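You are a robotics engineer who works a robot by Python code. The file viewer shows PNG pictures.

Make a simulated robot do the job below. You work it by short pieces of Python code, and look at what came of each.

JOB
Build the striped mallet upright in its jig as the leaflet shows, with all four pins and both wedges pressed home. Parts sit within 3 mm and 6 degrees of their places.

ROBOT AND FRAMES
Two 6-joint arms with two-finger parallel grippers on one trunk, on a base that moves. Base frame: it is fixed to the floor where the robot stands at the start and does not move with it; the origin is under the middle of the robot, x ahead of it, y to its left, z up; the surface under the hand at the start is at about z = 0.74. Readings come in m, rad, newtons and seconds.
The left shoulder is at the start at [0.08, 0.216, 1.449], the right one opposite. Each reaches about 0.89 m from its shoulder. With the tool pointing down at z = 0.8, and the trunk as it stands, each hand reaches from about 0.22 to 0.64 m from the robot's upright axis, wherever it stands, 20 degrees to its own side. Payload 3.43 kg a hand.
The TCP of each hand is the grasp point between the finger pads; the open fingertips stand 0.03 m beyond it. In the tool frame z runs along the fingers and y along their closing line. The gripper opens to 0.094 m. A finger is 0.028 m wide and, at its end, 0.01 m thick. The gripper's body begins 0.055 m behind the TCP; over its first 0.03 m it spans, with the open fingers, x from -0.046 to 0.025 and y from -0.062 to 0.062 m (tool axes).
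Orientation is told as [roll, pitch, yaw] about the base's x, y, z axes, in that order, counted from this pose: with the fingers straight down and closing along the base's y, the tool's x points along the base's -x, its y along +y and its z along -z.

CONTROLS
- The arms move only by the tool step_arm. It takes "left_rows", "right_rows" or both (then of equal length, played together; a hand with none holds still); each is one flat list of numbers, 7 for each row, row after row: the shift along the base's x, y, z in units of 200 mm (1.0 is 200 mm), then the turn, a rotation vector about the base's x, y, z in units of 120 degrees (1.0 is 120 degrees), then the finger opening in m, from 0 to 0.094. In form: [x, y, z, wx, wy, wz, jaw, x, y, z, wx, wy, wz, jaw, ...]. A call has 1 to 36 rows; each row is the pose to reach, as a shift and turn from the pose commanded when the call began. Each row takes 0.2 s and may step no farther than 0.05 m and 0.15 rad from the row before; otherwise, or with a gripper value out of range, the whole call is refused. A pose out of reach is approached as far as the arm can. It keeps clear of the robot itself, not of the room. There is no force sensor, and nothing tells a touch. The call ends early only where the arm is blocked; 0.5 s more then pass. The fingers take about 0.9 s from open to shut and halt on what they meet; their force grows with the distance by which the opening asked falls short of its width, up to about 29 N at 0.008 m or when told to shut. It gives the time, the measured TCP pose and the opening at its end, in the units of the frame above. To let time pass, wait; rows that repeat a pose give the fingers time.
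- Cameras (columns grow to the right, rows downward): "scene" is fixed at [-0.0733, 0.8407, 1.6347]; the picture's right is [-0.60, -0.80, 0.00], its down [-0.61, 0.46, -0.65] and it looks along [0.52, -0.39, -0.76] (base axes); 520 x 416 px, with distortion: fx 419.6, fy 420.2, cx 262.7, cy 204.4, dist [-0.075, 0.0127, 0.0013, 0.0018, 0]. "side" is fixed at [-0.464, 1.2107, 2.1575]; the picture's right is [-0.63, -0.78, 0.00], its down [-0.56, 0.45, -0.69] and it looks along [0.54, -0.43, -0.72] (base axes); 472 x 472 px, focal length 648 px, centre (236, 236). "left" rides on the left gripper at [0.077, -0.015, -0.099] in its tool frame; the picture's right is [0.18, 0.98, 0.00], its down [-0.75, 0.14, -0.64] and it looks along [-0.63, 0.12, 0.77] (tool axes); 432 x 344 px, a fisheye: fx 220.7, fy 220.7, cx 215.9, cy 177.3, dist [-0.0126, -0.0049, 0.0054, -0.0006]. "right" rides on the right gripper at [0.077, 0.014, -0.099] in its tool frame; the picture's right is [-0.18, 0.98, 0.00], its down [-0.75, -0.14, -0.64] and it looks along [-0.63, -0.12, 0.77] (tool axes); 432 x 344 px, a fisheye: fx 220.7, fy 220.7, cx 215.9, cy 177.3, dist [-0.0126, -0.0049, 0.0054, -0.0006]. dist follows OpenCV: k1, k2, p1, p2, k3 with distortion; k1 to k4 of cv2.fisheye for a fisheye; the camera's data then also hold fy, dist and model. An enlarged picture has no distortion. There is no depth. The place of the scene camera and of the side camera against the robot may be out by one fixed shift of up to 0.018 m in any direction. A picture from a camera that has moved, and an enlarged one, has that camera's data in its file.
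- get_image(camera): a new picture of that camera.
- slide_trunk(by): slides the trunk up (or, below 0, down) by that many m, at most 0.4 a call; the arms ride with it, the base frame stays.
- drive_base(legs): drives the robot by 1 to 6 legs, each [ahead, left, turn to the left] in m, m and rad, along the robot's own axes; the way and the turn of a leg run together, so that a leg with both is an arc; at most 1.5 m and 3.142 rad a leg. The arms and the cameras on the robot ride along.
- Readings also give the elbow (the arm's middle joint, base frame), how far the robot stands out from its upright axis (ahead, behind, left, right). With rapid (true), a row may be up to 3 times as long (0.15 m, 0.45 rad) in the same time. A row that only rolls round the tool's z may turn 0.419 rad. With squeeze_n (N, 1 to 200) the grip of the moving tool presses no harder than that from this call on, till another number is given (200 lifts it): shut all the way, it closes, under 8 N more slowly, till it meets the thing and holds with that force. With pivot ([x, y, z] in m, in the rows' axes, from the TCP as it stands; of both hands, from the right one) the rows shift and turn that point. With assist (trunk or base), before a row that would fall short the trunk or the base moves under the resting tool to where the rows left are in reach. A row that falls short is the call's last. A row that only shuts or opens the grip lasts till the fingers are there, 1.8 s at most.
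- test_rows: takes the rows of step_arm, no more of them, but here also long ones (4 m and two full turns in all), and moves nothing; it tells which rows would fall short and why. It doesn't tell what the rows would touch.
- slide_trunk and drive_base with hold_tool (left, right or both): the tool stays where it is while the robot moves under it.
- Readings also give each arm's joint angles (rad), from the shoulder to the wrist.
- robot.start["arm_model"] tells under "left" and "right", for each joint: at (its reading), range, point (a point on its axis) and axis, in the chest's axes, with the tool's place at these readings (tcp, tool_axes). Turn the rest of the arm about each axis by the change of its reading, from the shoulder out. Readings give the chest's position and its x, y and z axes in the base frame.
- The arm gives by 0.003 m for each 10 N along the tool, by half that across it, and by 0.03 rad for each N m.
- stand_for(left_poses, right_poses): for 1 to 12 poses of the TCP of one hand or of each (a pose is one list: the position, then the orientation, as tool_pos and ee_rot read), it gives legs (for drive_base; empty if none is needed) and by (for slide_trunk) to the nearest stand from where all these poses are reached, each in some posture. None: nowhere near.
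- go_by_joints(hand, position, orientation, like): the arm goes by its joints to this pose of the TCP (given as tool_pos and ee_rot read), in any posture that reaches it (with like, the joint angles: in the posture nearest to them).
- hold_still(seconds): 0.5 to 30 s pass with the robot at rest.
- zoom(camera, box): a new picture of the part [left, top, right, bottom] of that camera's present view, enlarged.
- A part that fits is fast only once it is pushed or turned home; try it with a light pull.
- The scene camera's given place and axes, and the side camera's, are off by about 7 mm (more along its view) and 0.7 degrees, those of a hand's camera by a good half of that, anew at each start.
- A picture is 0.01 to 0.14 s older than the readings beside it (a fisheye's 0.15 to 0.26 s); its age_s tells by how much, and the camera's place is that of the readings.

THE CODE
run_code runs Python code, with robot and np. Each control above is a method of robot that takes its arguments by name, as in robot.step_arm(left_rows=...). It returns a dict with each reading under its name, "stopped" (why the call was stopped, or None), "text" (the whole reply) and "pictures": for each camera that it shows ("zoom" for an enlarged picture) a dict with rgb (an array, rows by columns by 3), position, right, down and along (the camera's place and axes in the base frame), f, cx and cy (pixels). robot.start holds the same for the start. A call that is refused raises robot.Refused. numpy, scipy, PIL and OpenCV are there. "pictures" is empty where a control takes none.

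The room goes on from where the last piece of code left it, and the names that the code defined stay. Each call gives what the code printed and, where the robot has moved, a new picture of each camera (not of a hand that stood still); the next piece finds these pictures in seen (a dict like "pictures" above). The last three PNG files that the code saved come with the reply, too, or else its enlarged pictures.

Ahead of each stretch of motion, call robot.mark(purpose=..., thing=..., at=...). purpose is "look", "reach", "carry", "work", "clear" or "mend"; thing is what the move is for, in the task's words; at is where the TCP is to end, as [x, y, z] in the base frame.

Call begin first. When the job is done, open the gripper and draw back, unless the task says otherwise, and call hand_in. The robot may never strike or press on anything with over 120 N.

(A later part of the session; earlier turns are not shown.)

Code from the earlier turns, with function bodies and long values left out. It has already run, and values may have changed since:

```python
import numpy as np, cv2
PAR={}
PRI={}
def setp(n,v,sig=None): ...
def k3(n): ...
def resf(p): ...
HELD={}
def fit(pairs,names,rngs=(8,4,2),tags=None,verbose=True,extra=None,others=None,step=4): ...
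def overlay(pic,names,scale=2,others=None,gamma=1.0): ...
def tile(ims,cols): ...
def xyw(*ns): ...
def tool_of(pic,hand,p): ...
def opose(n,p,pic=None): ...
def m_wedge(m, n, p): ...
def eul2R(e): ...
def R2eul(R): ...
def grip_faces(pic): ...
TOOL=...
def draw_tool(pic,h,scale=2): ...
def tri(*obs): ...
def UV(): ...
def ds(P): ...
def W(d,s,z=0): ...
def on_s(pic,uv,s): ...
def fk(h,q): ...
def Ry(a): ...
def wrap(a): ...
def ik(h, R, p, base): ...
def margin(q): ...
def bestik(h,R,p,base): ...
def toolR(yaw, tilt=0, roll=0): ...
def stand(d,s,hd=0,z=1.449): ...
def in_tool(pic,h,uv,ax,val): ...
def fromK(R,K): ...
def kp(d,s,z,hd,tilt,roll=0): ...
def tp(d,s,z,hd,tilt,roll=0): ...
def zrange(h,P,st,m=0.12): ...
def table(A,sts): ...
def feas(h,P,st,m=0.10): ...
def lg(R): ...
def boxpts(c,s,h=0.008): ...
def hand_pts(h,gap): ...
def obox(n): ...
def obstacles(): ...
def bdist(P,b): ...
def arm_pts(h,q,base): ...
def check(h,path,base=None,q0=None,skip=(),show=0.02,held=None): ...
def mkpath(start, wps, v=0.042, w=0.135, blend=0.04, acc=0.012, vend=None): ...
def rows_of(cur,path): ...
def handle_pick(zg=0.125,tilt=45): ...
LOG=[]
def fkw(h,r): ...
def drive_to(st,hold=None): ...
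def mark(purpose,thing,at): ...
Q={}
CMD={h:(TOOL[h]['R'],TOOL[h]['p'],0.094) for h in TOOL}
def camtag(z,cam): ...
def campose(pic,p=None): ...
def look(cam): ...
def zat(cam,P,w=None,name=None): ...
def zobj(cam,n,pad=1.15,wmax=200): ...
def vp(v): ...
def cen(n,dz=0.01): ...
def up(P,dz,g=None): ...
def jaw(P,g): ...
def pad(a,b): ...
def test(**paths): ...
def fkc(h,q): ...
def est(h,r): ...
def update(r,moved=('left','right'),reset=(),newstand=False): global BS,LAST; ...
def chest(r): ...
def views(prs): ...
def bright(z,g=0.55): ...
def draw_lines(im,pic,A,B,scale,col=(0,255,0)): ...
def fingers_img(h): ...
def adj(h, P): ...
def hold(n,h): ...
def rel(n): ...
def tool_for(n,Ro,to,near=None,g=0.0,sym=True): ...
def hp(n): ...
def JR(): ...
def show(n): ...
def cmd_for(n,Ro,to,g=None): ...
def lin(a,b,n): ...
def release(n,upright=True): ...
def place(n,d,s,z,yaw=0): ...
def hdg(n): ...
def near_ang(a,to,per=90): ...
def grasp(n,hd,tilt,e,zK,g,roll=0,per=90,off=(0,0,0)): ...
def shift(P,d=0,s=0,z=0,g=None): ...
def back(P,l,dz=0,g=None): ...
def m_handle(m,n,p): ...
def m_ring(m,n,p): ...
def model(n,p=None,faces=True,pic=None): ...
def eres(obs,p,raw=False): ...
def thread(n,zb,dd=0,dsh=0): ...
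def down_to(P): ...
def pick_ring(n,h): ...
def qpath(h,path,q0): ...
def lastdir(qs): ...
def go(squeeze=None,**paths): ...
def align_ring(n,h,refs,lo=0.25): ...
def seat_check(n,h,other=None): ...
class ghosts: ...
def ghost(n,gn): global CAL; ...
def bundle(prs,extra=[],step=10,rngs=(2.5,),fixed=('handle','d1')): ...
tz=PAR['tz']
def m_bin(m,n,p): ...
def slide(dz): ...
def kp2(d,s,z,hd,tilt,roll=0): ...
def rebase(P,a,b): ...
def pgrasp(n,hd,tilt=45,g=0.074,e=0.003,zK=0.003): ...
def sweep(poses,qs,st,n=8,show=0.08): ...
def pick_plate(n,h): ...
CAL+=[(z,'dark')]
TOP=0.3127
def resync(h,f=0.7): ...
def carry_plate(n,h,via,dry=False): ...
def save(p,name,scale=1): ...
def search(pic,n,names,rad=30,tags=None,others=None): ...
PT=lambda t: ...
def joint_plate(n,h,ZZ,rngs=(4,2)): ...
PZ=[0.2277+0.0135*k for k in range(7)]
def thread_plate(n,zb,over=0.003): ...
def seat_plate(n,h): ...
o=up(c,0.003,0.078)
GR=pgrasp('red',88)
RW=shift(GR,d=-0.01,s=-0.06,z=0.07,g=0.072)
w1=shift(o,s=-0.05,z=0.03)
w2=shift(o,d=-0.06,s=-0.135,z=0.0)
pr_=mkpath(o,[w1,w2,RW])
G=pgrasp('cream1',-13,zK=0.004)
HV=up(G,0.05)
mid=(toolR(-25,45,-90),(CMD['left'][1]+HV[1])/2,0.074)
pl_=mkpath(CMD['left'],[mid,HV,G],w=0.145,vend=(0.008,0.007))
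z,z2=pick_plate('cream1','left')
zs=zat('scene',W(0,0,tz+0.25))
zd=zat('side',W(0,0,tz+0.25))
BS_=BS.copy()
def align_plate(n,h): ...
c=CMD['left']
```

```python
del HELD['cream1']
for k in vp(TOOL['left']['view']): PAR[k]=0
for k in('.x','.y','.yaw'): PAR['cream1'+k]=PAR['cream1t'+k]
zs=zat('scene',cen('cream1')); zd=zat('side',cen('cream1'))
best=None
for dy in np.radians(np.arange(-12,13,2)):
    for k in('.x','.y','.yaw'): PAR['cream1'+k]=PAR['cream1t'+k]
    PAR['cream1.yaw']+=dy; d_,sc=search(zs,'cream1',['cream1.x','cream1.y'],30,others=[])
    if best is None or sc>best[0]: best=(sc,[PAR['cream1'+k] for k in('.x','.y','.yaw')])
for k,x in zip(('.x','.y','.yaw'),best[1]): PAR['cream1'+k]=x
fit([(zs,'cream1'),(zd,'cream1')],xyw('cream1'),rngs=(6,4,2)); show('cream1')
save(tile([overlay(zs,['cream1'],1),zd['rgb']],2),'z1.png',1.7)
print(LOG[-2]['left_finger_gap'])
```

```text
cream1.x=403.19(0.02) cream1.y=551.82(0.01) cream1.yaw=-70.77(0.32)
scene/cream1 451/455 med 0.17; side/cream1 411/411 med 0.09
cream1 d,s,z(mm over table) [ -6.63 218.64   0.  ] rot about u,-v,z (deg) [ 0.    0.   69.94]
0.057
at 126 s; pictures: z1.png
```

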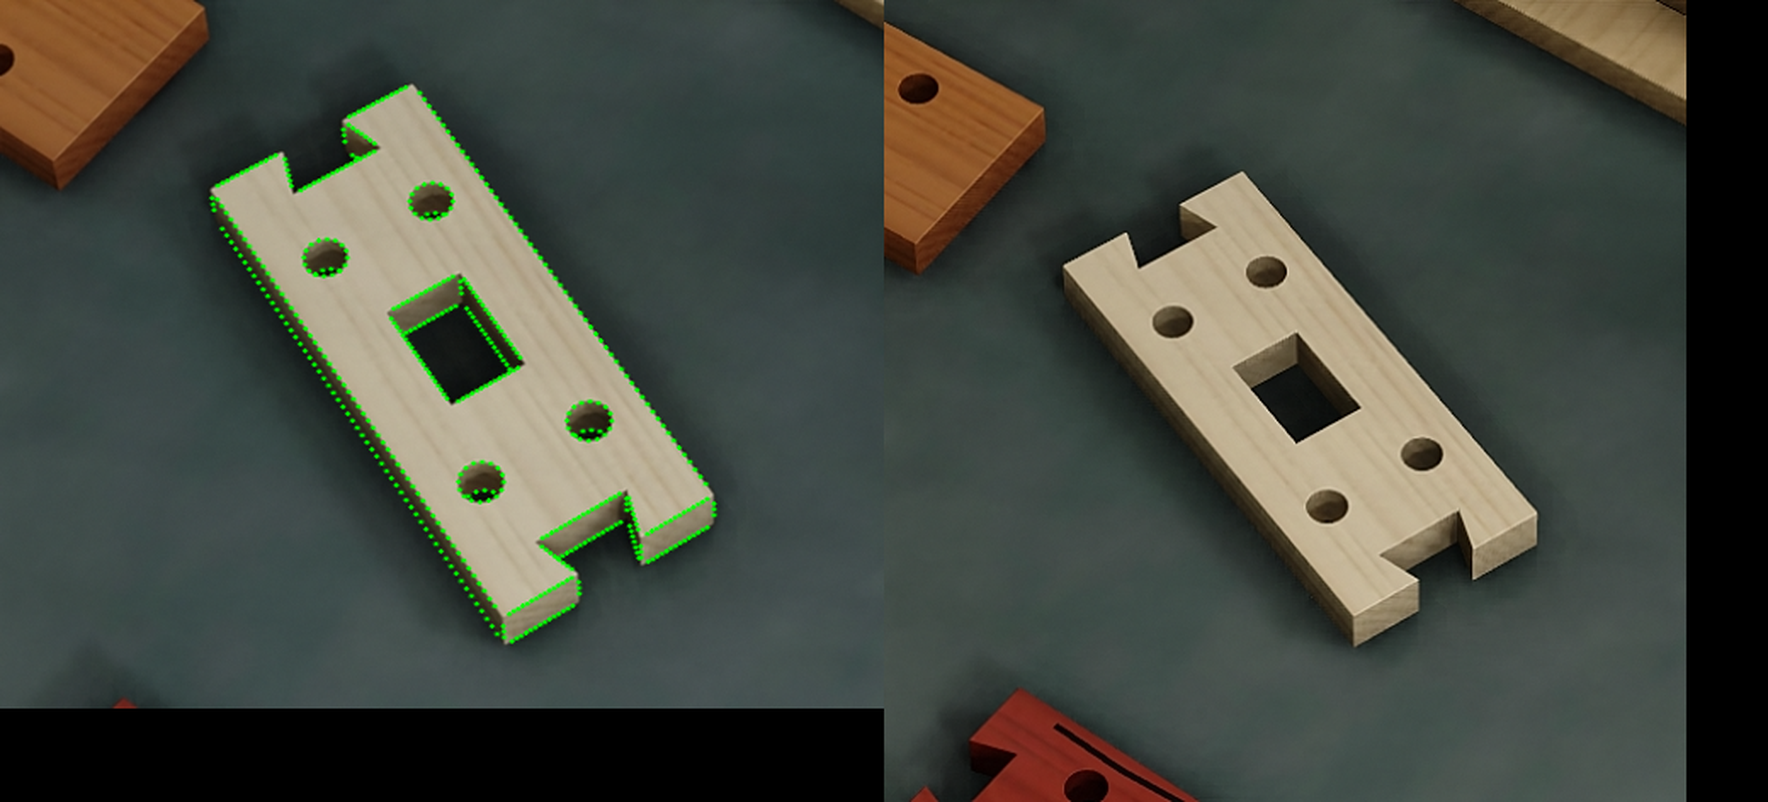

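```python
G=pgrasp('cream1',-20,zK=0.0005)
for zt in(1.47,1.48,1.49,1.50):
    a=ik('left',G[0],G[1],np.r_[BS[:3],zt]); b=ik('left',*kp2(0,0,tz+TOP+0.015,-90,45,180),np.r_[BS[:3],zt]); print(zt,np.round(a[0],2) if a else None,np.round(b[0],2))
c=CMD['left']; HV=up(G,0.025+0.025)
p=mkpath(jaw(c,0.074),[shift(c,s=0.12,z=0.01,g=0.074),(toolR(-45,45,180),W(-0.01,0.215,0.95),0.074),HV]); check('left',p,show=0.04)
mark('mend','first cream plate',G[1]); r=go(left=p); r=slide(-0.025)
v=TOOL['left']['view']; z=zobj('left','cream1',1.05); rf=[(z,'cream1'),(zobj('left','jig'),'jig'),(zobj('left','crack'),'crack')]
fit(rf,vp(v),rngs=(12,8,4,2))
Rt,pt=tool_of({'tool':TOOL},'left',PAR); print('tool-cmd',np.round((pt-CMD['left'][1])*1000,1))
```

```text
1.47 None [-0.29  0.53  0.    1.37  0.83 -1.86  1.75]
1.48 None [-0.29  0.53  0.    1.35  0.82 -1.85  1.73]
1.49 None [-0.29  0.52  0.    1.32  0.82 -1.83  1.71]
1.5 None [-0.29  0.52  0.    1.3   0.81 -1.81  1.69]
left rows 15 unreach [] margin 0.08 (3, array([-0.09,  0.58,  0.  ,  1.21,  0.81, -1.93,  1.53])) dq 0.18 | handle2:tip 31@0, cream1:tip 38@14
left est-cmd [3.2 3.5 0.5] [-2.  -2.2 -2.5] read-fk [-0.3 -0.2 -2.7] gap 0.0743
t 129.6 stopped None base [-0.521 -0.121] hd 21.6 trunk 1.5000
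  qerr [  3.  22. -33.  17.   1. -22.] dir [-1.  1. -1.  1.  1. -1.]
left est-cmd [2.2 3.1 1.4] [-2.   0.4 -4.3] read-fk [-0.8  0.8 -0.8] gap 0.0743
right est-cmd [-0.1 -1.1  1. ] [-0.8  0.3  2.8] read-fk [ 0.6 -0.8 -1.9] gap 0.0720
t 130.6 stopped None base [-0.521 -0.121] hd 21.6 trunk 1.4750
left46.t0=0.60(0.05) left46.t1=-0.41(0.03) left46.t2=-1.47(0.06) left46.r0=1.16(0.32) left46.r1=1.07(0.61) left46.r2=0.21(0.21)
left/cream1 271/271 med 0.40; left/jig 376/377 med 0.27; left/crack 32/101 med 0.36
tool-cmd [ 2.8  2.7 -0. ]
at 131 s; pictures: scene, right, left, side, 280_zoom.png, 281_zoom.png, 282_zoom.png
```

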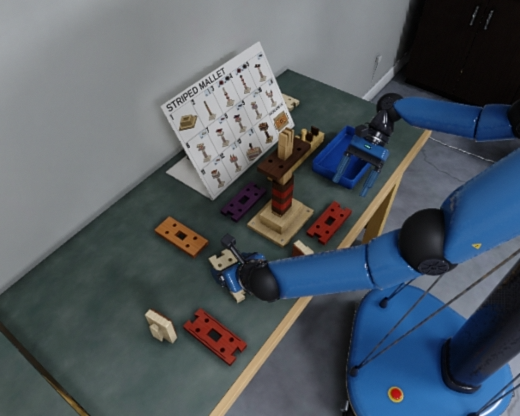

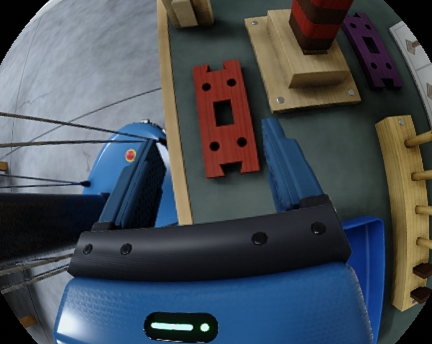

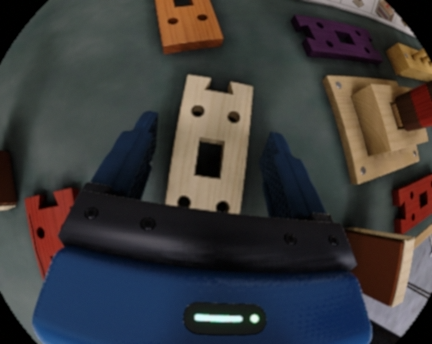

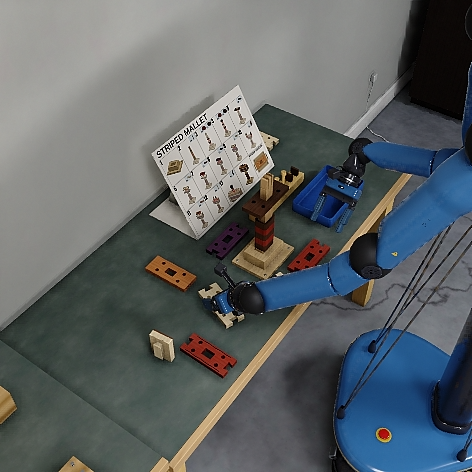

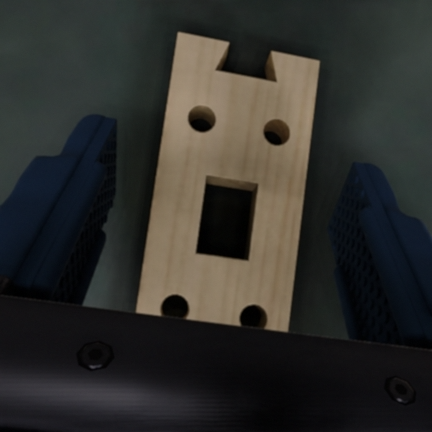

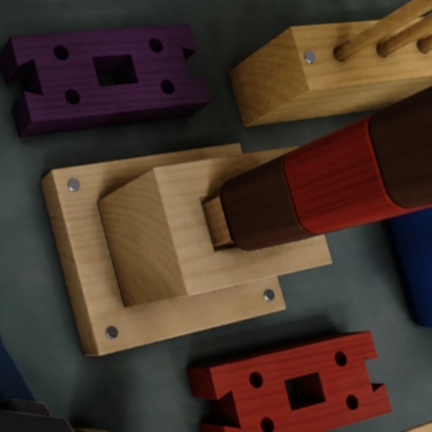

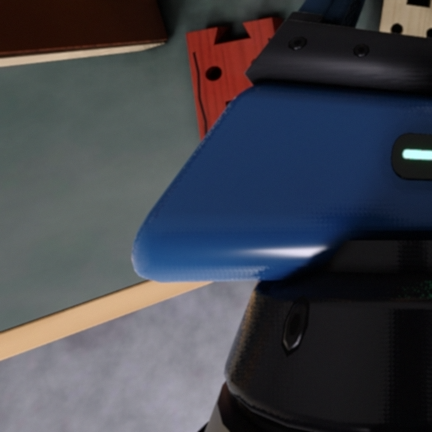

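```python
resync('left',0.8)
r=slide(-0.0255)
r=go(left=[jaw(CMD['left'],0)])
z,z2=pick_plate('cream1','left')
Rr,tr=rel('cream1'); Kt=np.array([-0.014,0,0.03]); print('K in plate frame',np.round(Rr.T@(Kt-tr)*1000,1))
r=slide(0.05)
z=zobj('left','cream1',1.0); z2=zat('left',cen('cream1',0.0135),90); fit([(z,'cream1'),(z2,'cream1')],hp('cream1'),rngs=(12,8,4,2)); show('cream1')
zs=zat('scene',cen('cream1'))
save(tile([overlay(z,['cream1'],1),overlay(zs,['cream1'],1)],2),'z1.png',1.5)
```

```text
left est-cmd [1.  0.5 0.9] [-0.6 -0.7 -3.3] read-fk [-0.3 -0.   0. ] gap 0.0743
right est-cmd [-0.2 -0.9  1.5] [-0.8  0.3  2.8] read-fk [ 0.4 -0.3 -0. ] gap 0.0720
t 131.6 stopped None base [-0.521 -0.121] hd 21.6 trunk 1.4490
left est-cmd [0.7 0.4 0.1] [-2.4  0.4  4.4] read-fk [0.3 0.3 0.7] gap 0.0566
t 132.8 stopped None base [-0.521 -0.121] hd 21.6 trunk 1.4490
  qerr [-1.  3. -6.  3.  3.  1.] dir [ 0.   0.  -0.1  0.   0.  -0. ]
cream1.ht0=-0.06(0.06) cream1.ht1=0.93(0.04) cream1.ht2=1.05(0.17) cream1.hr0=-23.46(3.16) cream1.hr1=12.85(2.15) cream1.hr2=25.44(0.79)
left/cream1 210/241 med 0.74; left/cream1 202/280 med 0.98
cream1 d,s,z(mm over table) [ -6.37 219.54   1.05] rot about u,-v,z (deg) [ 1.63  0.18 71.39]
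K in plate frame [-0.7  2.1 -0.3]
left est-cmd [ 0.9 -0.2 -0.3] [-0.5  0.4  4. ] read-fk [-0.4 -0.5 -1.8] gap 0.0566
right est-cmd [ 0.7 -0.8  0.8] [-0.8 -0.6  2.3] read-fk [ 0.6 -0.3 -1.1] gap 0.0720
t 134.1 stopped None base [-0.521 -0.121] hd 21.6 trunk 1.4990
cream1.ht0=-0.12(0.03) cream1.ht1=2.68(0.02) cream1.ht2=1.11(0.09) cream1.hr0=1.39(1.24) cream1.hr1=2.21(1.20) cream1.hr2=1.06(0.45)
left/cream1 230/230 med 0.20; left/cream1 282/284 med 0.27
cream1 d,s,z(mm over table) [ -5.74 220.55  50.76] rot about u,-v,z (deg) [-0.09 -0.23 69.98]
at 134 s; pictures: scene, right, left, side, z1.png
```

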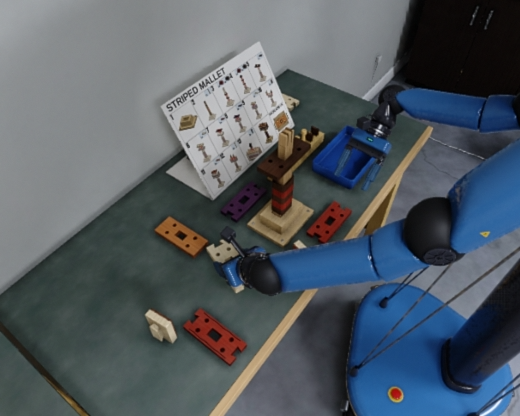

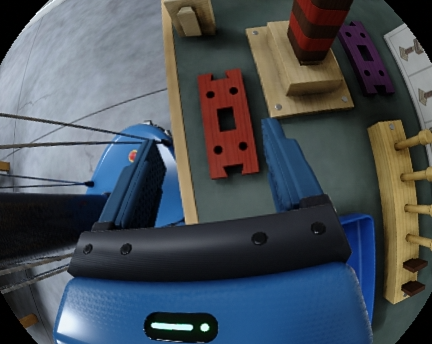

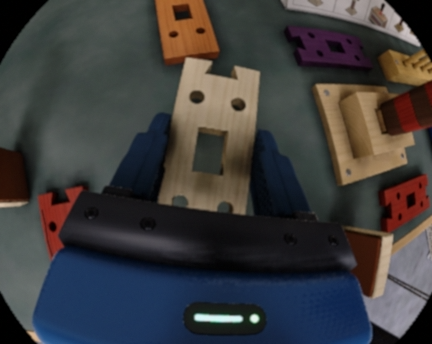

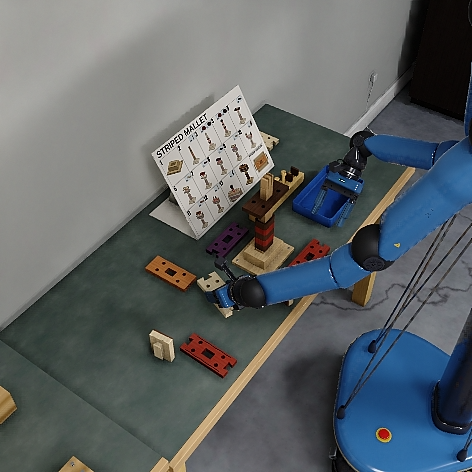

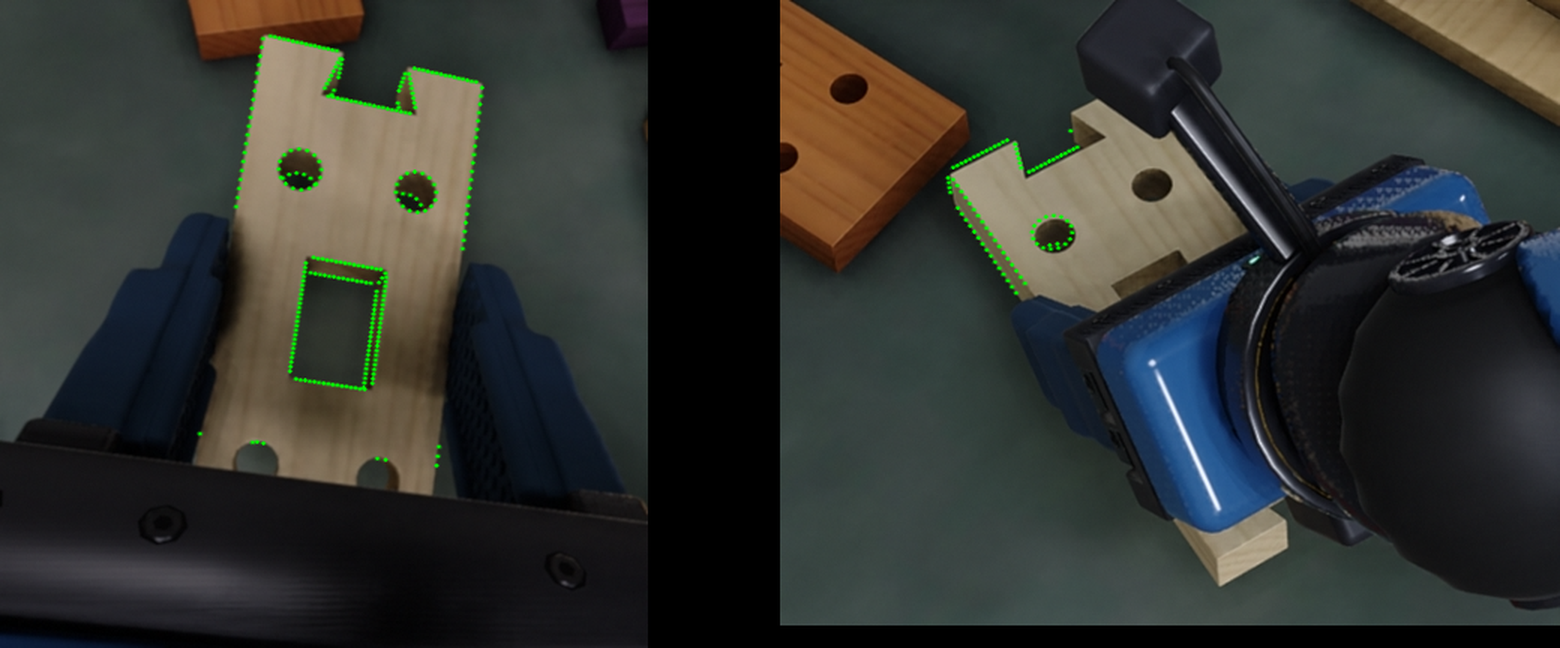

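```python
mark('carry','first cream plate',W(0,0,tz+0.26)); c=CMD['left']
carry_plate('cream1','left',[up(c,0.06),(toolR(-65,45,180),W(-0.005,0.19,1.085),0)])
assert TOOL['left']['gap']>0.05
ZZ=align_plate('cream1','left')
```

```text
left rows 15 unreach [] margin 0.15  dq 0.18 | handle2:tip 9@14, handle2:held 9@14
left est-cmd [ 0.6 -0.7  1. ] [ 0.4 -2.6  1.7] read-fk [ 0.7  0.6 -0.8] gap 0.0566
t 137.7 stopped None base [-0.521 -0.121] hd 21.6 trunk 1.4990
  qerr [-1. -2.  6.  1.  1.  4.] dir [-1. -1. -1. -1.  1.  1.]
cream1 d,s,z(mm over table) [  0.4   -1.05 322.32] rot about u,-v,z (deg) [-0.05  0.28  0.07]
(array([-4,  3]), 2.07)
cream1 d,s,z(mm over table) [ -0.07  -1.57 322.32] rot about u,-v,z (deg) [-0.05  0.28  0.07]
at 138 s; pictures: scene, left, side, z1.png
```

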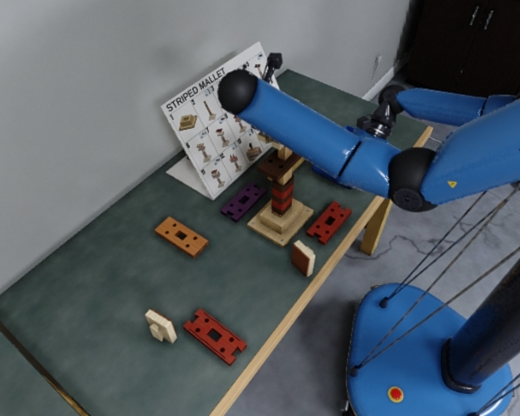

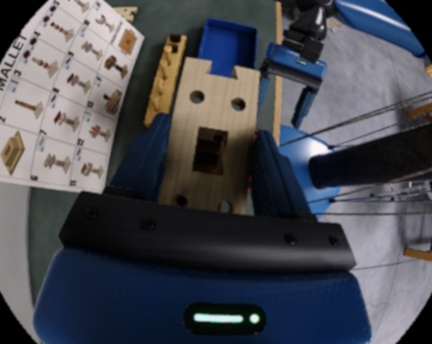

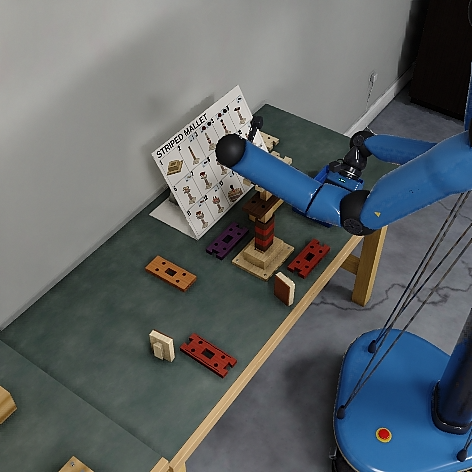

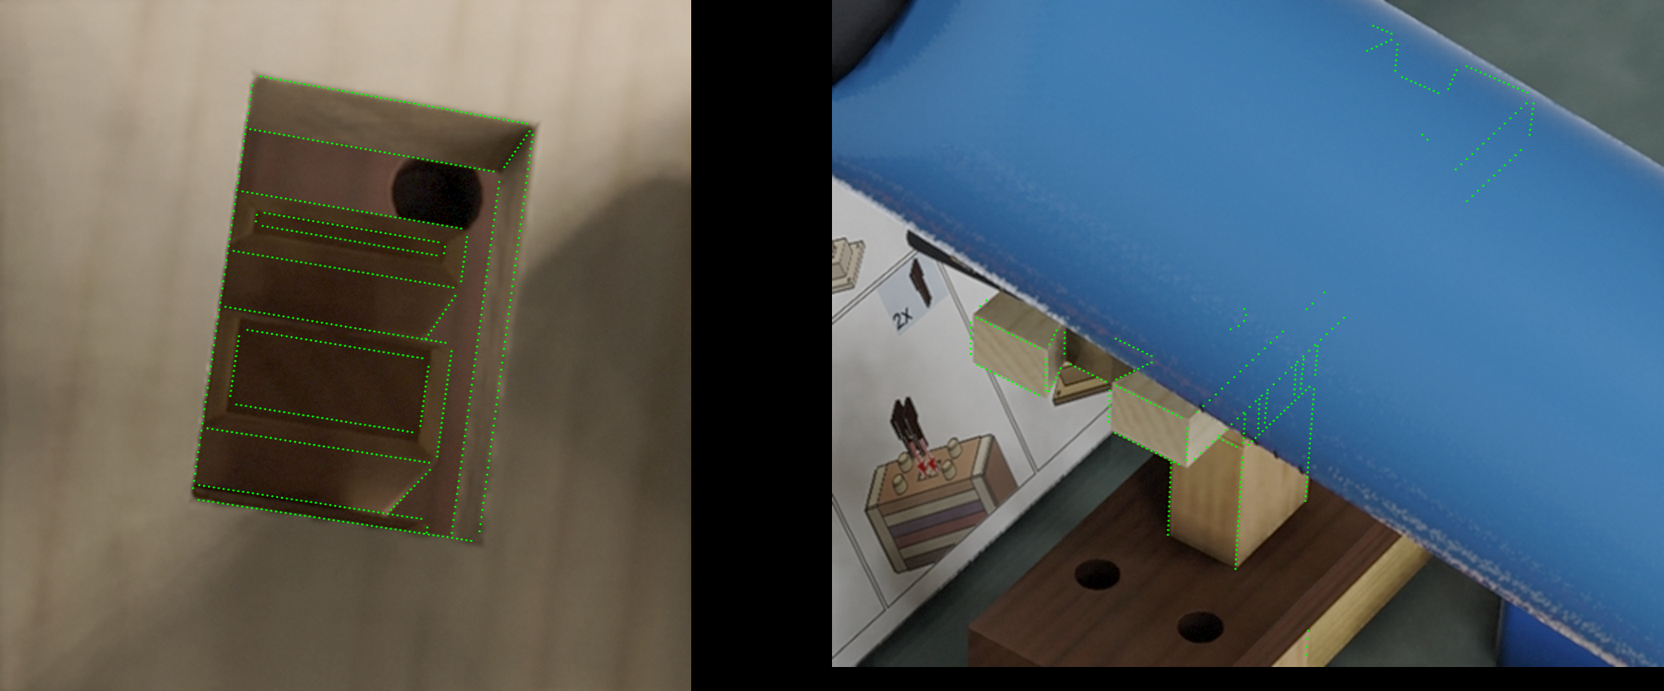

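```python
p=thread_plate('cream1',PZ[1],0.002); check('left',p,show=0.0)
r=go(left=p); ZS_=seat_plate('cream1','left')
```

```text
left rows 12 unreach [] margin 0.21  dq 0.05 | handle2:held -10@5, handle2:tip -9@5, dark:held -3@11, dark:tip -2@11
left est-cmd [ 1.1 -0.   3.8] [-2.5 -1.5  0.8] read-fk [-0.8 -0.5  0.4] gap 0.0566
t 140.3 stopped None base [-0.521 -0.121] hd 21.6 trunk 1.4990
  qerr [ 0.  3.  6.  4. -6.  5.] dir [ 0.3  1.  -1.  -1.   1.  -1. ]
cream1 d,s,z(mm over table) [  0.82   0.94 242.23] rot about u,-v,z (deg) [-0.33  0.12  0.31]
at 140 s; pictures: scene, left, side, z1.png
```

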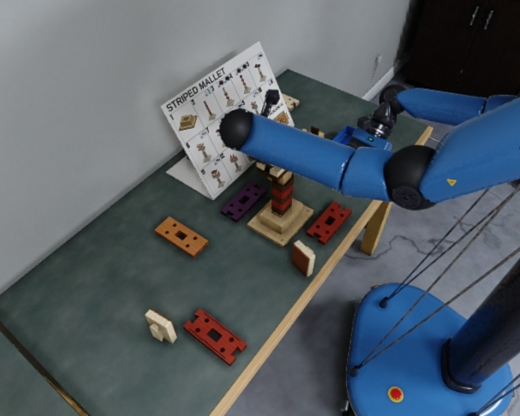

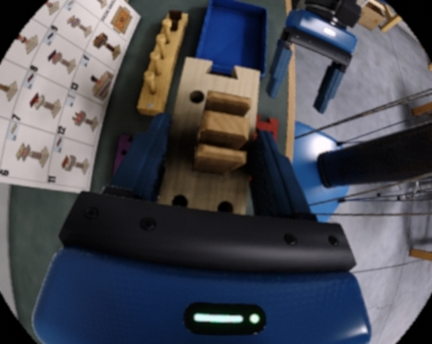

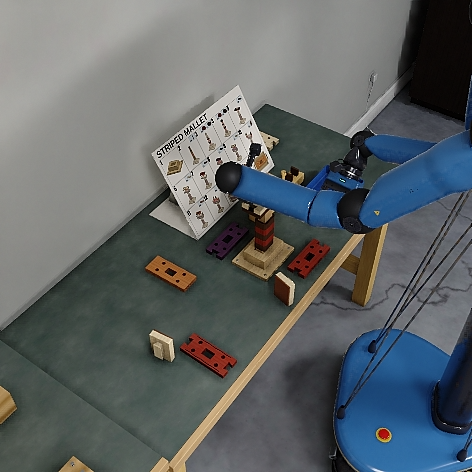

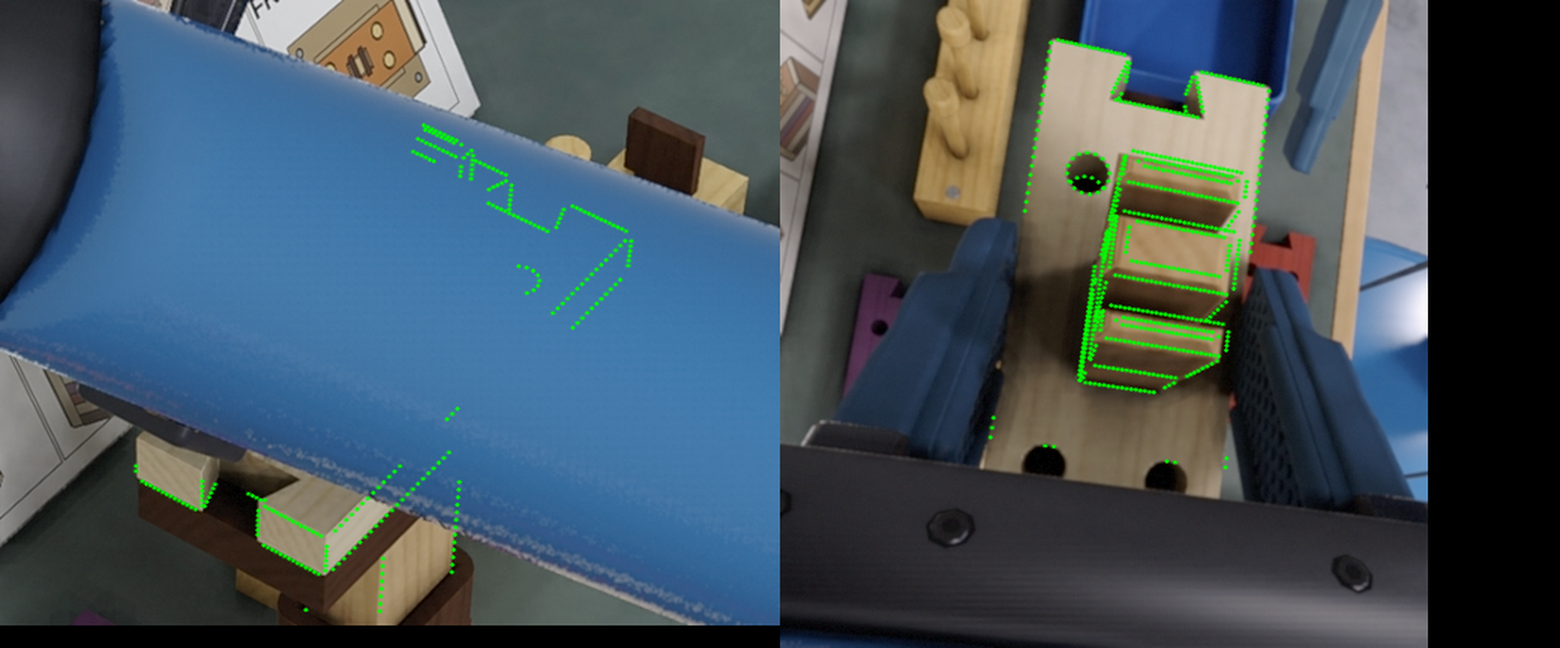

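```python
place('cream1',0,0,PZ[1]); ghost('red','redt')
c=CMD['left']; o=up(c,0.003,0.078)
LW=jaw(kp(-0.01,0.40,1.08,6.5,43),0.045)
w1=shift(o,s=0.05,z=0.03); w2=shift(o,d=-0.02,s=0.14,z=0.05)
best=None
for sg in(1,-1):
    mid=(toolR(-45,44,sg*90),W(-0.04,0.29,1.08),0.078)
    p_=mkpath(o,[w1,w2,mid,LW],w=0.145); print(sg,check('left',p_,show=0.03))
    if np.abs(np.diff(qpath('left',p_,Q['left']),axis=0)).max()<1: pl_=p_
v=TOOL['right']['view']; rf=[(zobj('right',n_),n_) for n_ in('red','jig')]; fit(rf,vp(v),rngs=(12,8,4,2)); CAL+=[(rf[0][0],'redt'),rf[1]]
err=tool_of({'tool':TOOL},'right',PAR)[1]-CMD['right'][1]; print(err)
G=pgrasp('red',88,g=0.072,zK=0.0005); G=(G[0],G[1]-0.7*err,G[2])
pr_=mkpath(CMD['right'],[up(G,0.045),G],vend=(0.008,0.007)); check('right',pr_,show=0.03)
```

```text
left rows 37 unreach [] margin -0.09 (17, array([ 0.24,  0.37,  0.  ,  1.45,  0.82, -1.68, -3.1 ])) dq 6.14 | cream1:tip 10@0, dark:tip 11@0, handle2:fing 29@0
1 [ 0.2652  0.3306  0.      1.6515  0.3625 -1.3205 -0.4969]
left rows 22 unreach [] margin 0.11 (4, array([-0.03,  0.55,  0.  ,  1.14,  0.77, -1.9 ,  1.39])) dq 0.15 | cream1:tip 10@0, dark:tip 11@0, handle2:fing 29@0
-1 [ 0.2652  0.3306  0.      1.6515  0.3625 -1.3205 -0.4969]
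right49.t0=-1.73(0.09) right49.t1=-1.49(0.08) right49.t2=0.10(0.12) right49.r0=-0.09(0.62) right49.r1=0.40(0.51) right49.r2=-0.69(0.23)
right/red 394/420 med 0.19; right/jig 469/470 med 0.25
[-0.001  -0.0023  0.0009]
right rows 7 unreach [] margin 0.67  dq 0.16 | table:tip -0@6, red:tip 6@6, jigb:tip 8@6
at 140 s; pictures: 304_zoom.png, 305_zoom.png
```

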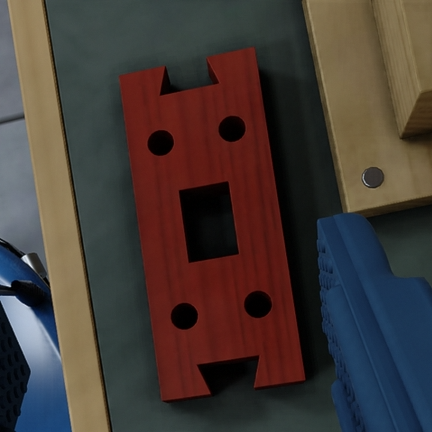

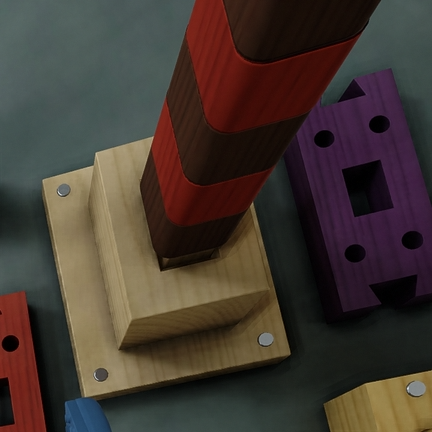

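```python
def kinfo(n):
    Rr,tr=rel(n); k=Rr.T@(np.array([-0.014,0,0.03])-tr); print('K in plate frame',np.round(k*1000,1)); return k
def sync(long_,h,wps,**kw):
    # slow the shorter path so that both end together
    v_=0.042
    while len(mkpath(CMD[h],wps,v=v_*0.9,w=0.135*v_*0.9/0.042,**kw))<=len(long_) and v_>0.008: v_*=0.9
    return mkpath(CMD[h],wps,v=v_,w=0.135*v_/0.042,**kw)
pr_=sync(pl_[:-3],'right',[up(G,0.045),G],vend=(0.008,0.007)); pr_=pr_+[pr_[-1]]*(len(pl_)-len(pr_))
mark('clear','first cream plate',LW[1]); r=go(left=[o])
mark('reach','red plate',G[1]); r=go(left=pl_,right=pr_+[jaw(G,0)])
z,z2=pick_plate('red','right'); k=kinfo('red')
assert 0.054<TOOL['right']['gap']<0.060 and k[2]<0.0035
c=CMD['right']
carry_plate('red','right',[up(c,0.06),shift(c,d=-0.005,s=-0.04,z=0.31)],dry=True)
```

```text
left est-cmd [ 1.3  0.4 -0.1] [-2.3 -2.6  2.1] read-fk [ 0.4  0.8 -1.1] gap 0.0782
t 141.0 stopped None base [-0.521 -0.121] hd 21.6 trunk 1.4990
  qerr [ 0.  2. -5.  3.  4. -2.] dir [-0.  -0.4  1.   0.1 -1.   1. ]
left est-cmd [-0.  -0.3 -0.4] [0.1 2.7 0.1] read-fk [ 0.3  0.9 -0.8] gap 0.0451
right est-cmd [ 0.7 -1.3  0.3] [-0.9  0.7 -2.6] read-fk [-0.2 -1.4 -1.5] gap 0.0572
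t 147.0 stopped None base [-0.521 -0.121] hd 21.6 trunk 1.4990
  qerr [-1. -0.  1. -2. -2.  1.] dir [ 1. -1.  1. -1.  1. -1.]
  qerr [ 4. -3.  7. -4. -3.  5.] dir [-1.  1. -1.  1.  1. -1.]
red.ht0=-0.55(0.03) red.ht1=-1.71(0.02) red.ht2=1.18(0.10) red.hr0=5.00(1.38) red.hr1=6.67(1.45) red.hr2=0.75(0.52)
right/red 252/257 med 0.27; right/red 286/288 med 0.38
red d,s,z(mm over table) [-113.62  -68.07    1.18] rot about u,-v,z (deg) [ 0.29  0.38 -1.76]
K in plate frame [-2.5  0.3 -1. ]
right rows 15 unreach [] margin 0.26  dq 0.18 | handle2:tip 8@14, handle2:held 9@14, table:tip 11@0, table:held 11@0, jigb:held 23@0
at 147 s; pictures: scene, right, left, side, 308_zoom.png, 309_zoom.png
```

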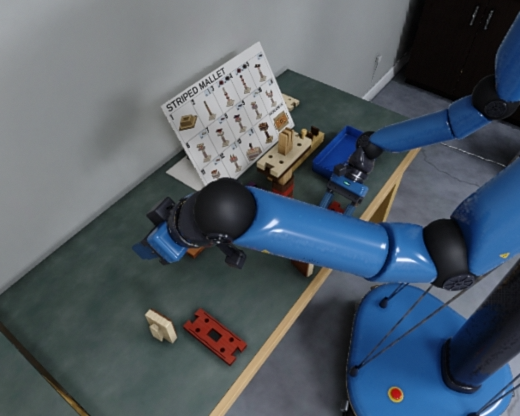

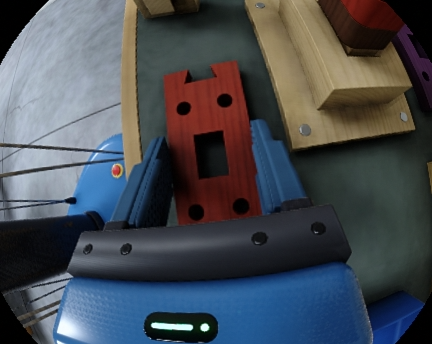

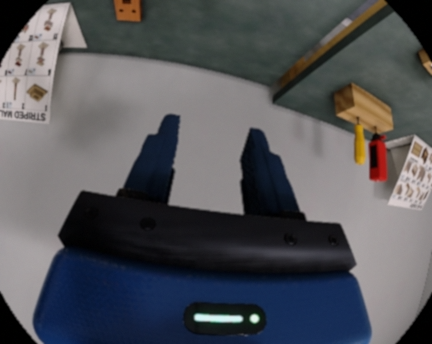

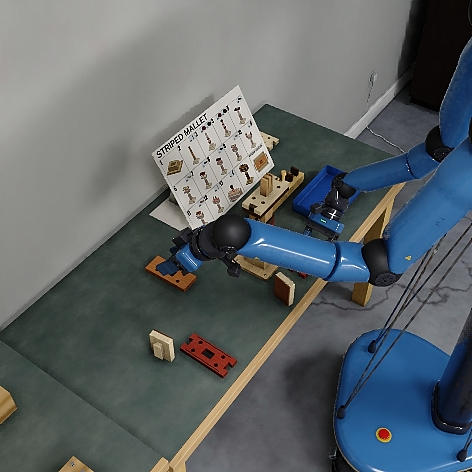

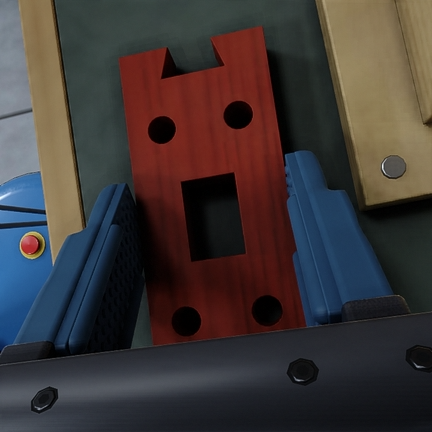

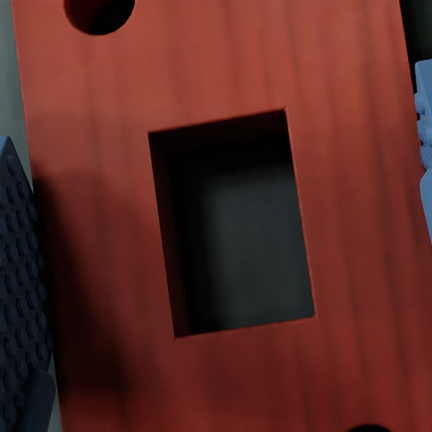

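```python
setp('pl.T',0.0139); PZ=[0.2275+0.014*k for k in range(7)]; place('dark',0,0,PZ[0]); place('cream1',0,0,PZ[1]); PAR['red.ht2']-=0.0005
zs=zat('scene',W(0,0,tz+0.26)); save(overlay(zs,['dark','cream1','handle'],1,gamma=0.7),'z0.png',1.5)
mark('carry','red plate',W(0,0,tz+0.275))
carry_plate('red','right',[up(c,0.06),shift(c,d=-0.005,s=-0.04,z=0.31)])
assert TOOL['right']['gap']>0.05
ZZ=align_plate('red','right'); joint_plate('red','right',ZZ)
```

```text
right rows 15 unreach [] margin 0.26  dq 0.18 | handle2:tip 9@14, handle2:held 10@14, table:held 11@0, table:tip 11@0, jigb:held 23@0
right est-cmd [ 1.8 -1.9  0.7] [-1.9 -4.  -1.9] read-fk [-0.6  0.1 -1.1] gap 0.0572
t 150.4 stopped None base [-0.521 -0.121] hd 21.6 trunk 1.4990
  qerr [ 5.  1.  3. -2. -5. -2.] dir [-1.  1. -1. -1.  1.  1.]
red d,s,z(mm over table) [  1.35  -2.22 322.67] rot about u,-v,z (deg) [ 0.06 -0.29 -0.14]
(array([  1, -13]), 1.76)
red d,s,z(mm over table) [  0.84  -3.97 322.67] rot about u,-v,z (deg) [ 0.06 -0.29 -0.14]
[0.52, 0.31, 0.55, 0.49, 0.76] [-0.2 -1.7 -1.4]
red d,s,z(mm over table) [  0.7   -3.71 321.16] rot about u,-v,z (deg) [ 0.14 -0.28 -0.24]
at 150 s; pictures: scene, right, side, z0.png, z1.png
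```

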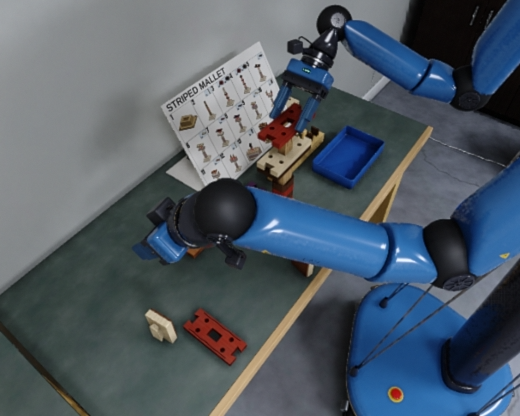

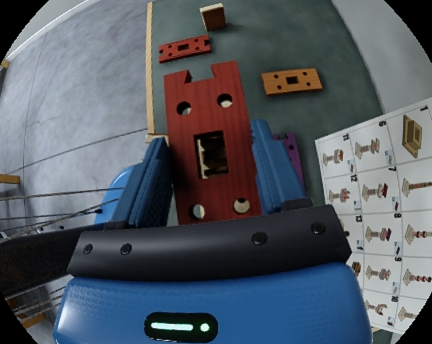

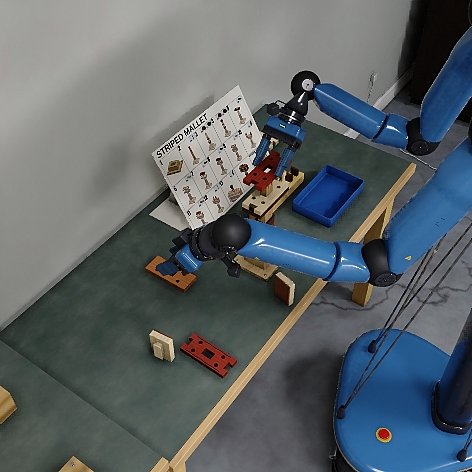

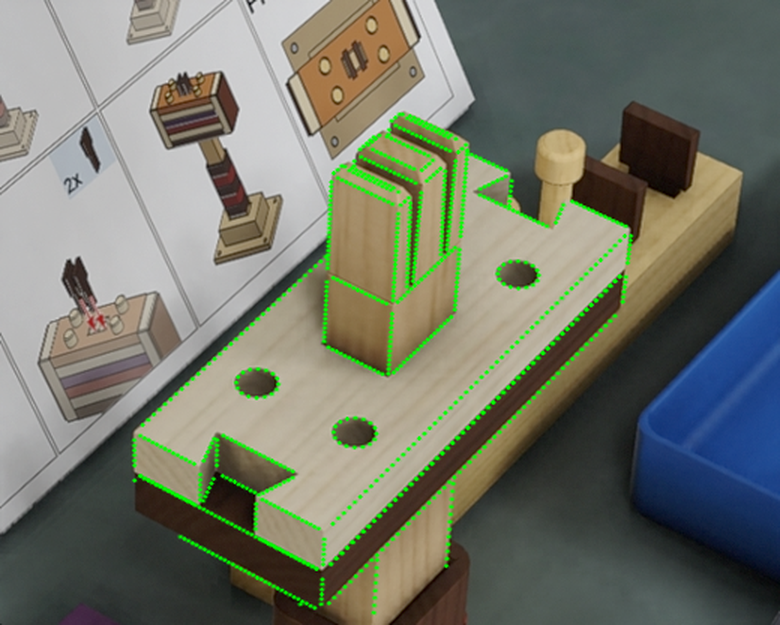

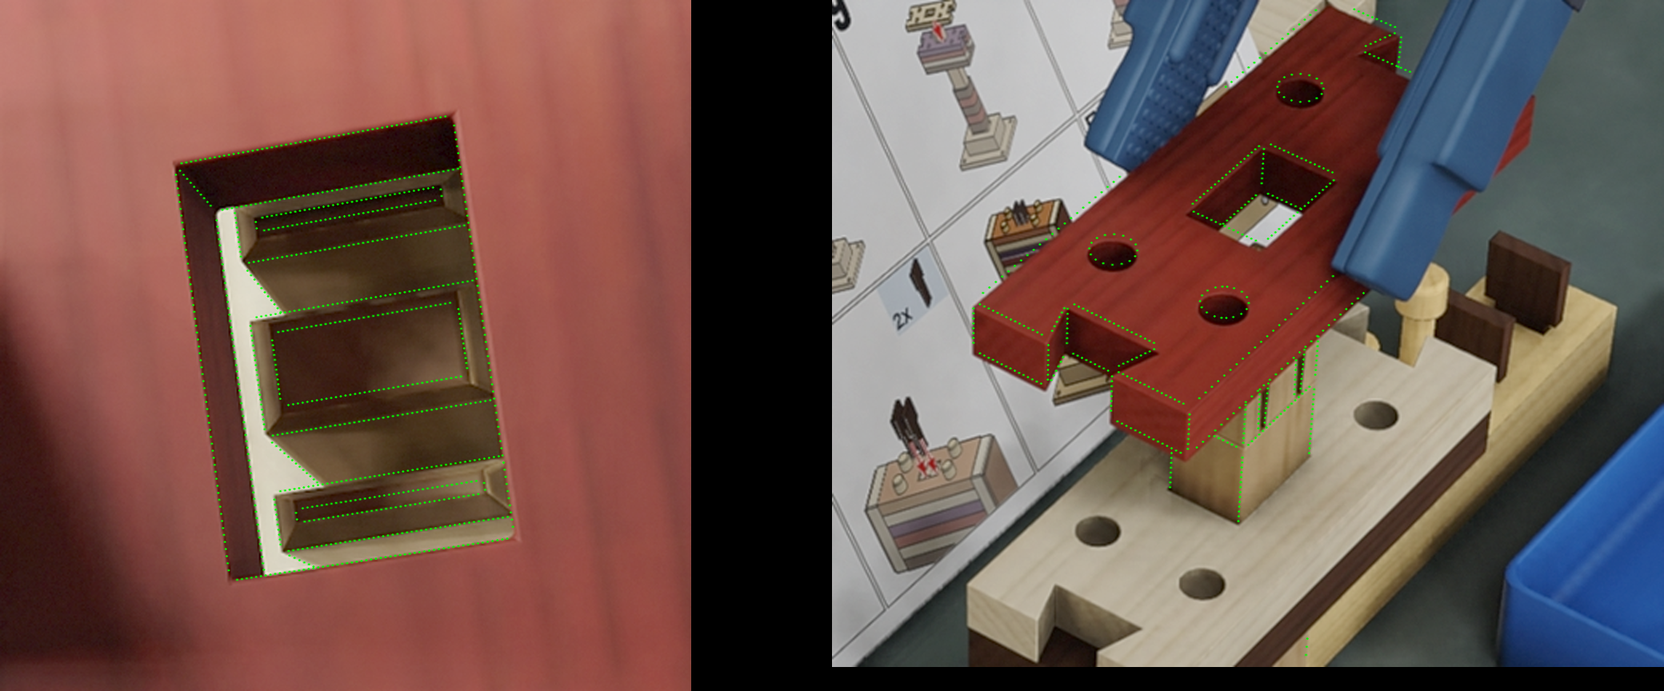

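```python
def thread_plate(n,zb,over=0.002):
    at=lambda z_: cmd_for(n,JR(),W(0,0,tz+z_)); z0=opose(n,PAR)[1][2]-tz
    zs=[z0-0.0005,z0-0.0015,z0-0.004,TOP+0.001,TOP-0.003,TOP-0.008]
    k=int(np.ceil((TOP-0.008-zb-0.004)/0.014)); zs+=list(np.linspace(TOP-0.008,zb+0.004,k+1)[1:])+[zb,zb-over]
    return [at(z_) for z_ in zs]
p=thread_plate('red',PZ[2]); check('right',p,show=-1)
r=go(right=p); ZS_=seat_plate('red','right')
```

```text
right rows 12 unreach [] margin 0.39  dq 0.03 | 
right est-cmd [ 0.7 -2.2  2. ] [ 0.6  0.4 -5.6] read-fk [ 0.9 -0.2 -0.1] gap 0.0572
t 153.0 stopped None base [-0.521 -0.121] hd 21.6 trunk 1.4990
  qerr [ 5. -4. 11.  0. -5.  5.] dir [-1.  -1.  -1.   0.2  1.  -1. ]
red d,s,z(mm over table) [ -0.69   1.87 255.13] rot about u,-v,z (deg) [-0.42 -0.2  -0.24]
at 153 s; pictures: scene, right, side, z1.png
```

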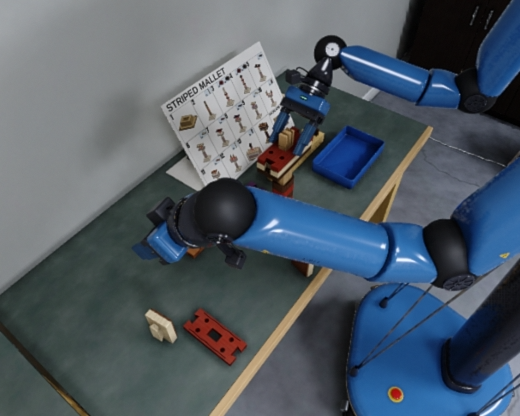

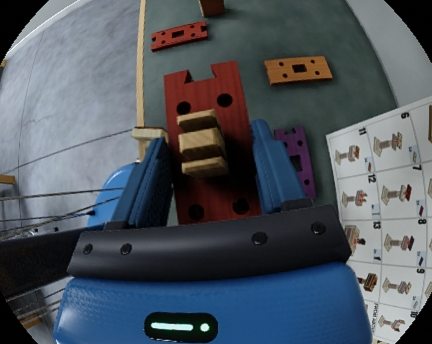

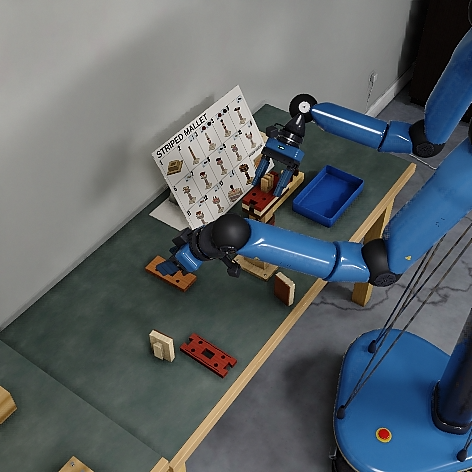

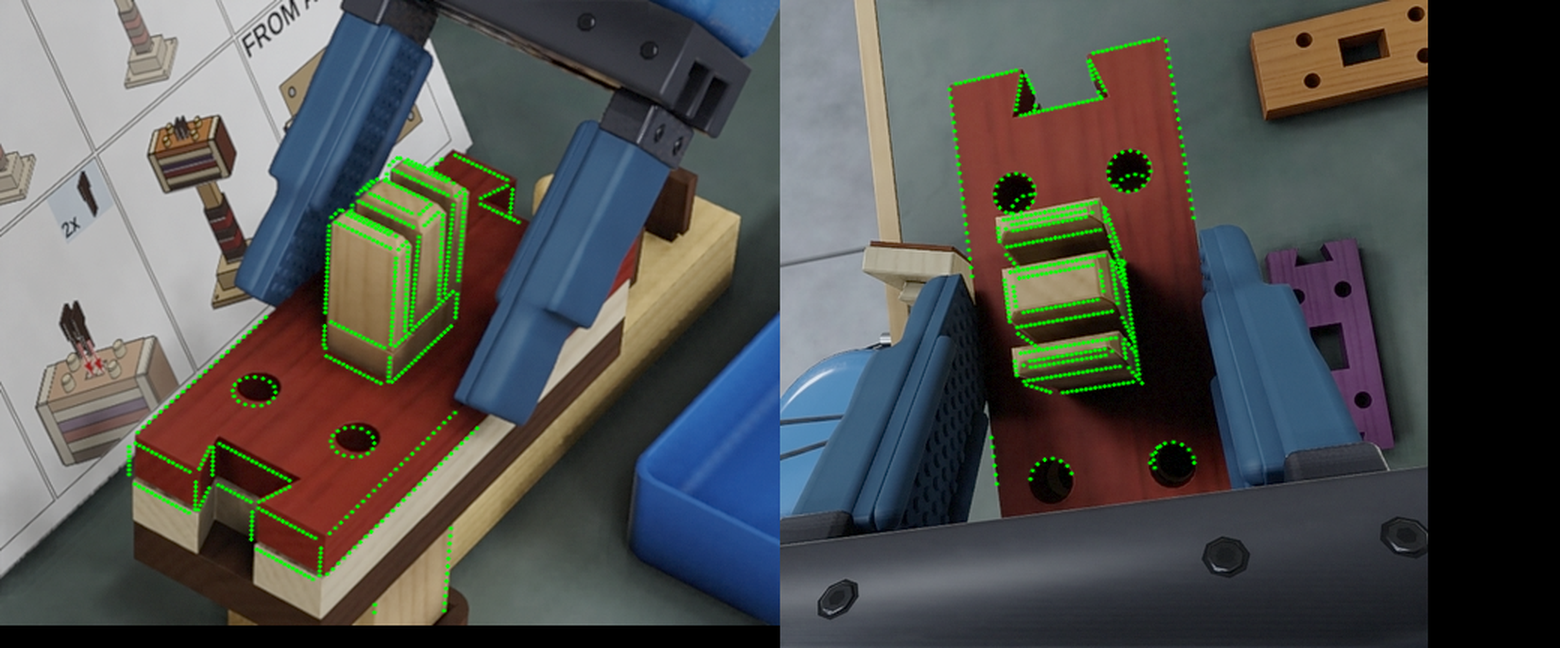

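```python
place('red',0,0,PZ[2]); ghost('purple','purplet')
c=CMD['right']; o=up(c,0.002,0.078)
G=pgrasp('purple',90,g=0.074,zK=0.0005); HV=up(G,0.04+0.16)
w1=shift(o,s=-0.03,z=0.075); w2=shift(o,d=0.11,s=-0.02,z=0.08)
p=mkpath(o,[w1,w2,HV],blend=0.05); q=check('right',p,show=0.04)
for dz in(0.08,0.16): check('right',[up(HV,-dz)],base=BS-[0,0,0,dz],q0=q,show=0.04)
check('right',[G],base=BS-[0,0,0,0.16],q0=q,show=0.04)
check('left',[up(CMD['left'],-0.16)],base=BS-[0,0,0,0.16],show=0.1)
```

```text
right rows 10 unreach [] margin 0.32  dq 0.18 | red:tip 9@0, cream1:tip 14@0, handle2:tip 22@3, dark:tip 27@0
right rows 1 unreach [] margin 0.68  dq 0.00 | dark:body 38@0, cream1:body 38@0
right rows 1 unreach [] margin 0.68  dq 0.00 | pins:bump 25@0, purple:tip 28@0, jigb:tip 32@0, jigk:fing 35@0
right rows 1 unreach [] margin 0.44  dq 0.23 | table:tip 0@0, pins:wrist 7@0, purple:tip 8@0, jigb:fing 11@0, rack:bump 27@0, leaflet:tip 30@0, leaffoot:fing 32@0, jigk:fing 32@0
left rows 1 unreach [] margin 0.69  dq 0.00 | f2:tip 96@0
at 153 s; pictures: none, as the robot has not moved
```

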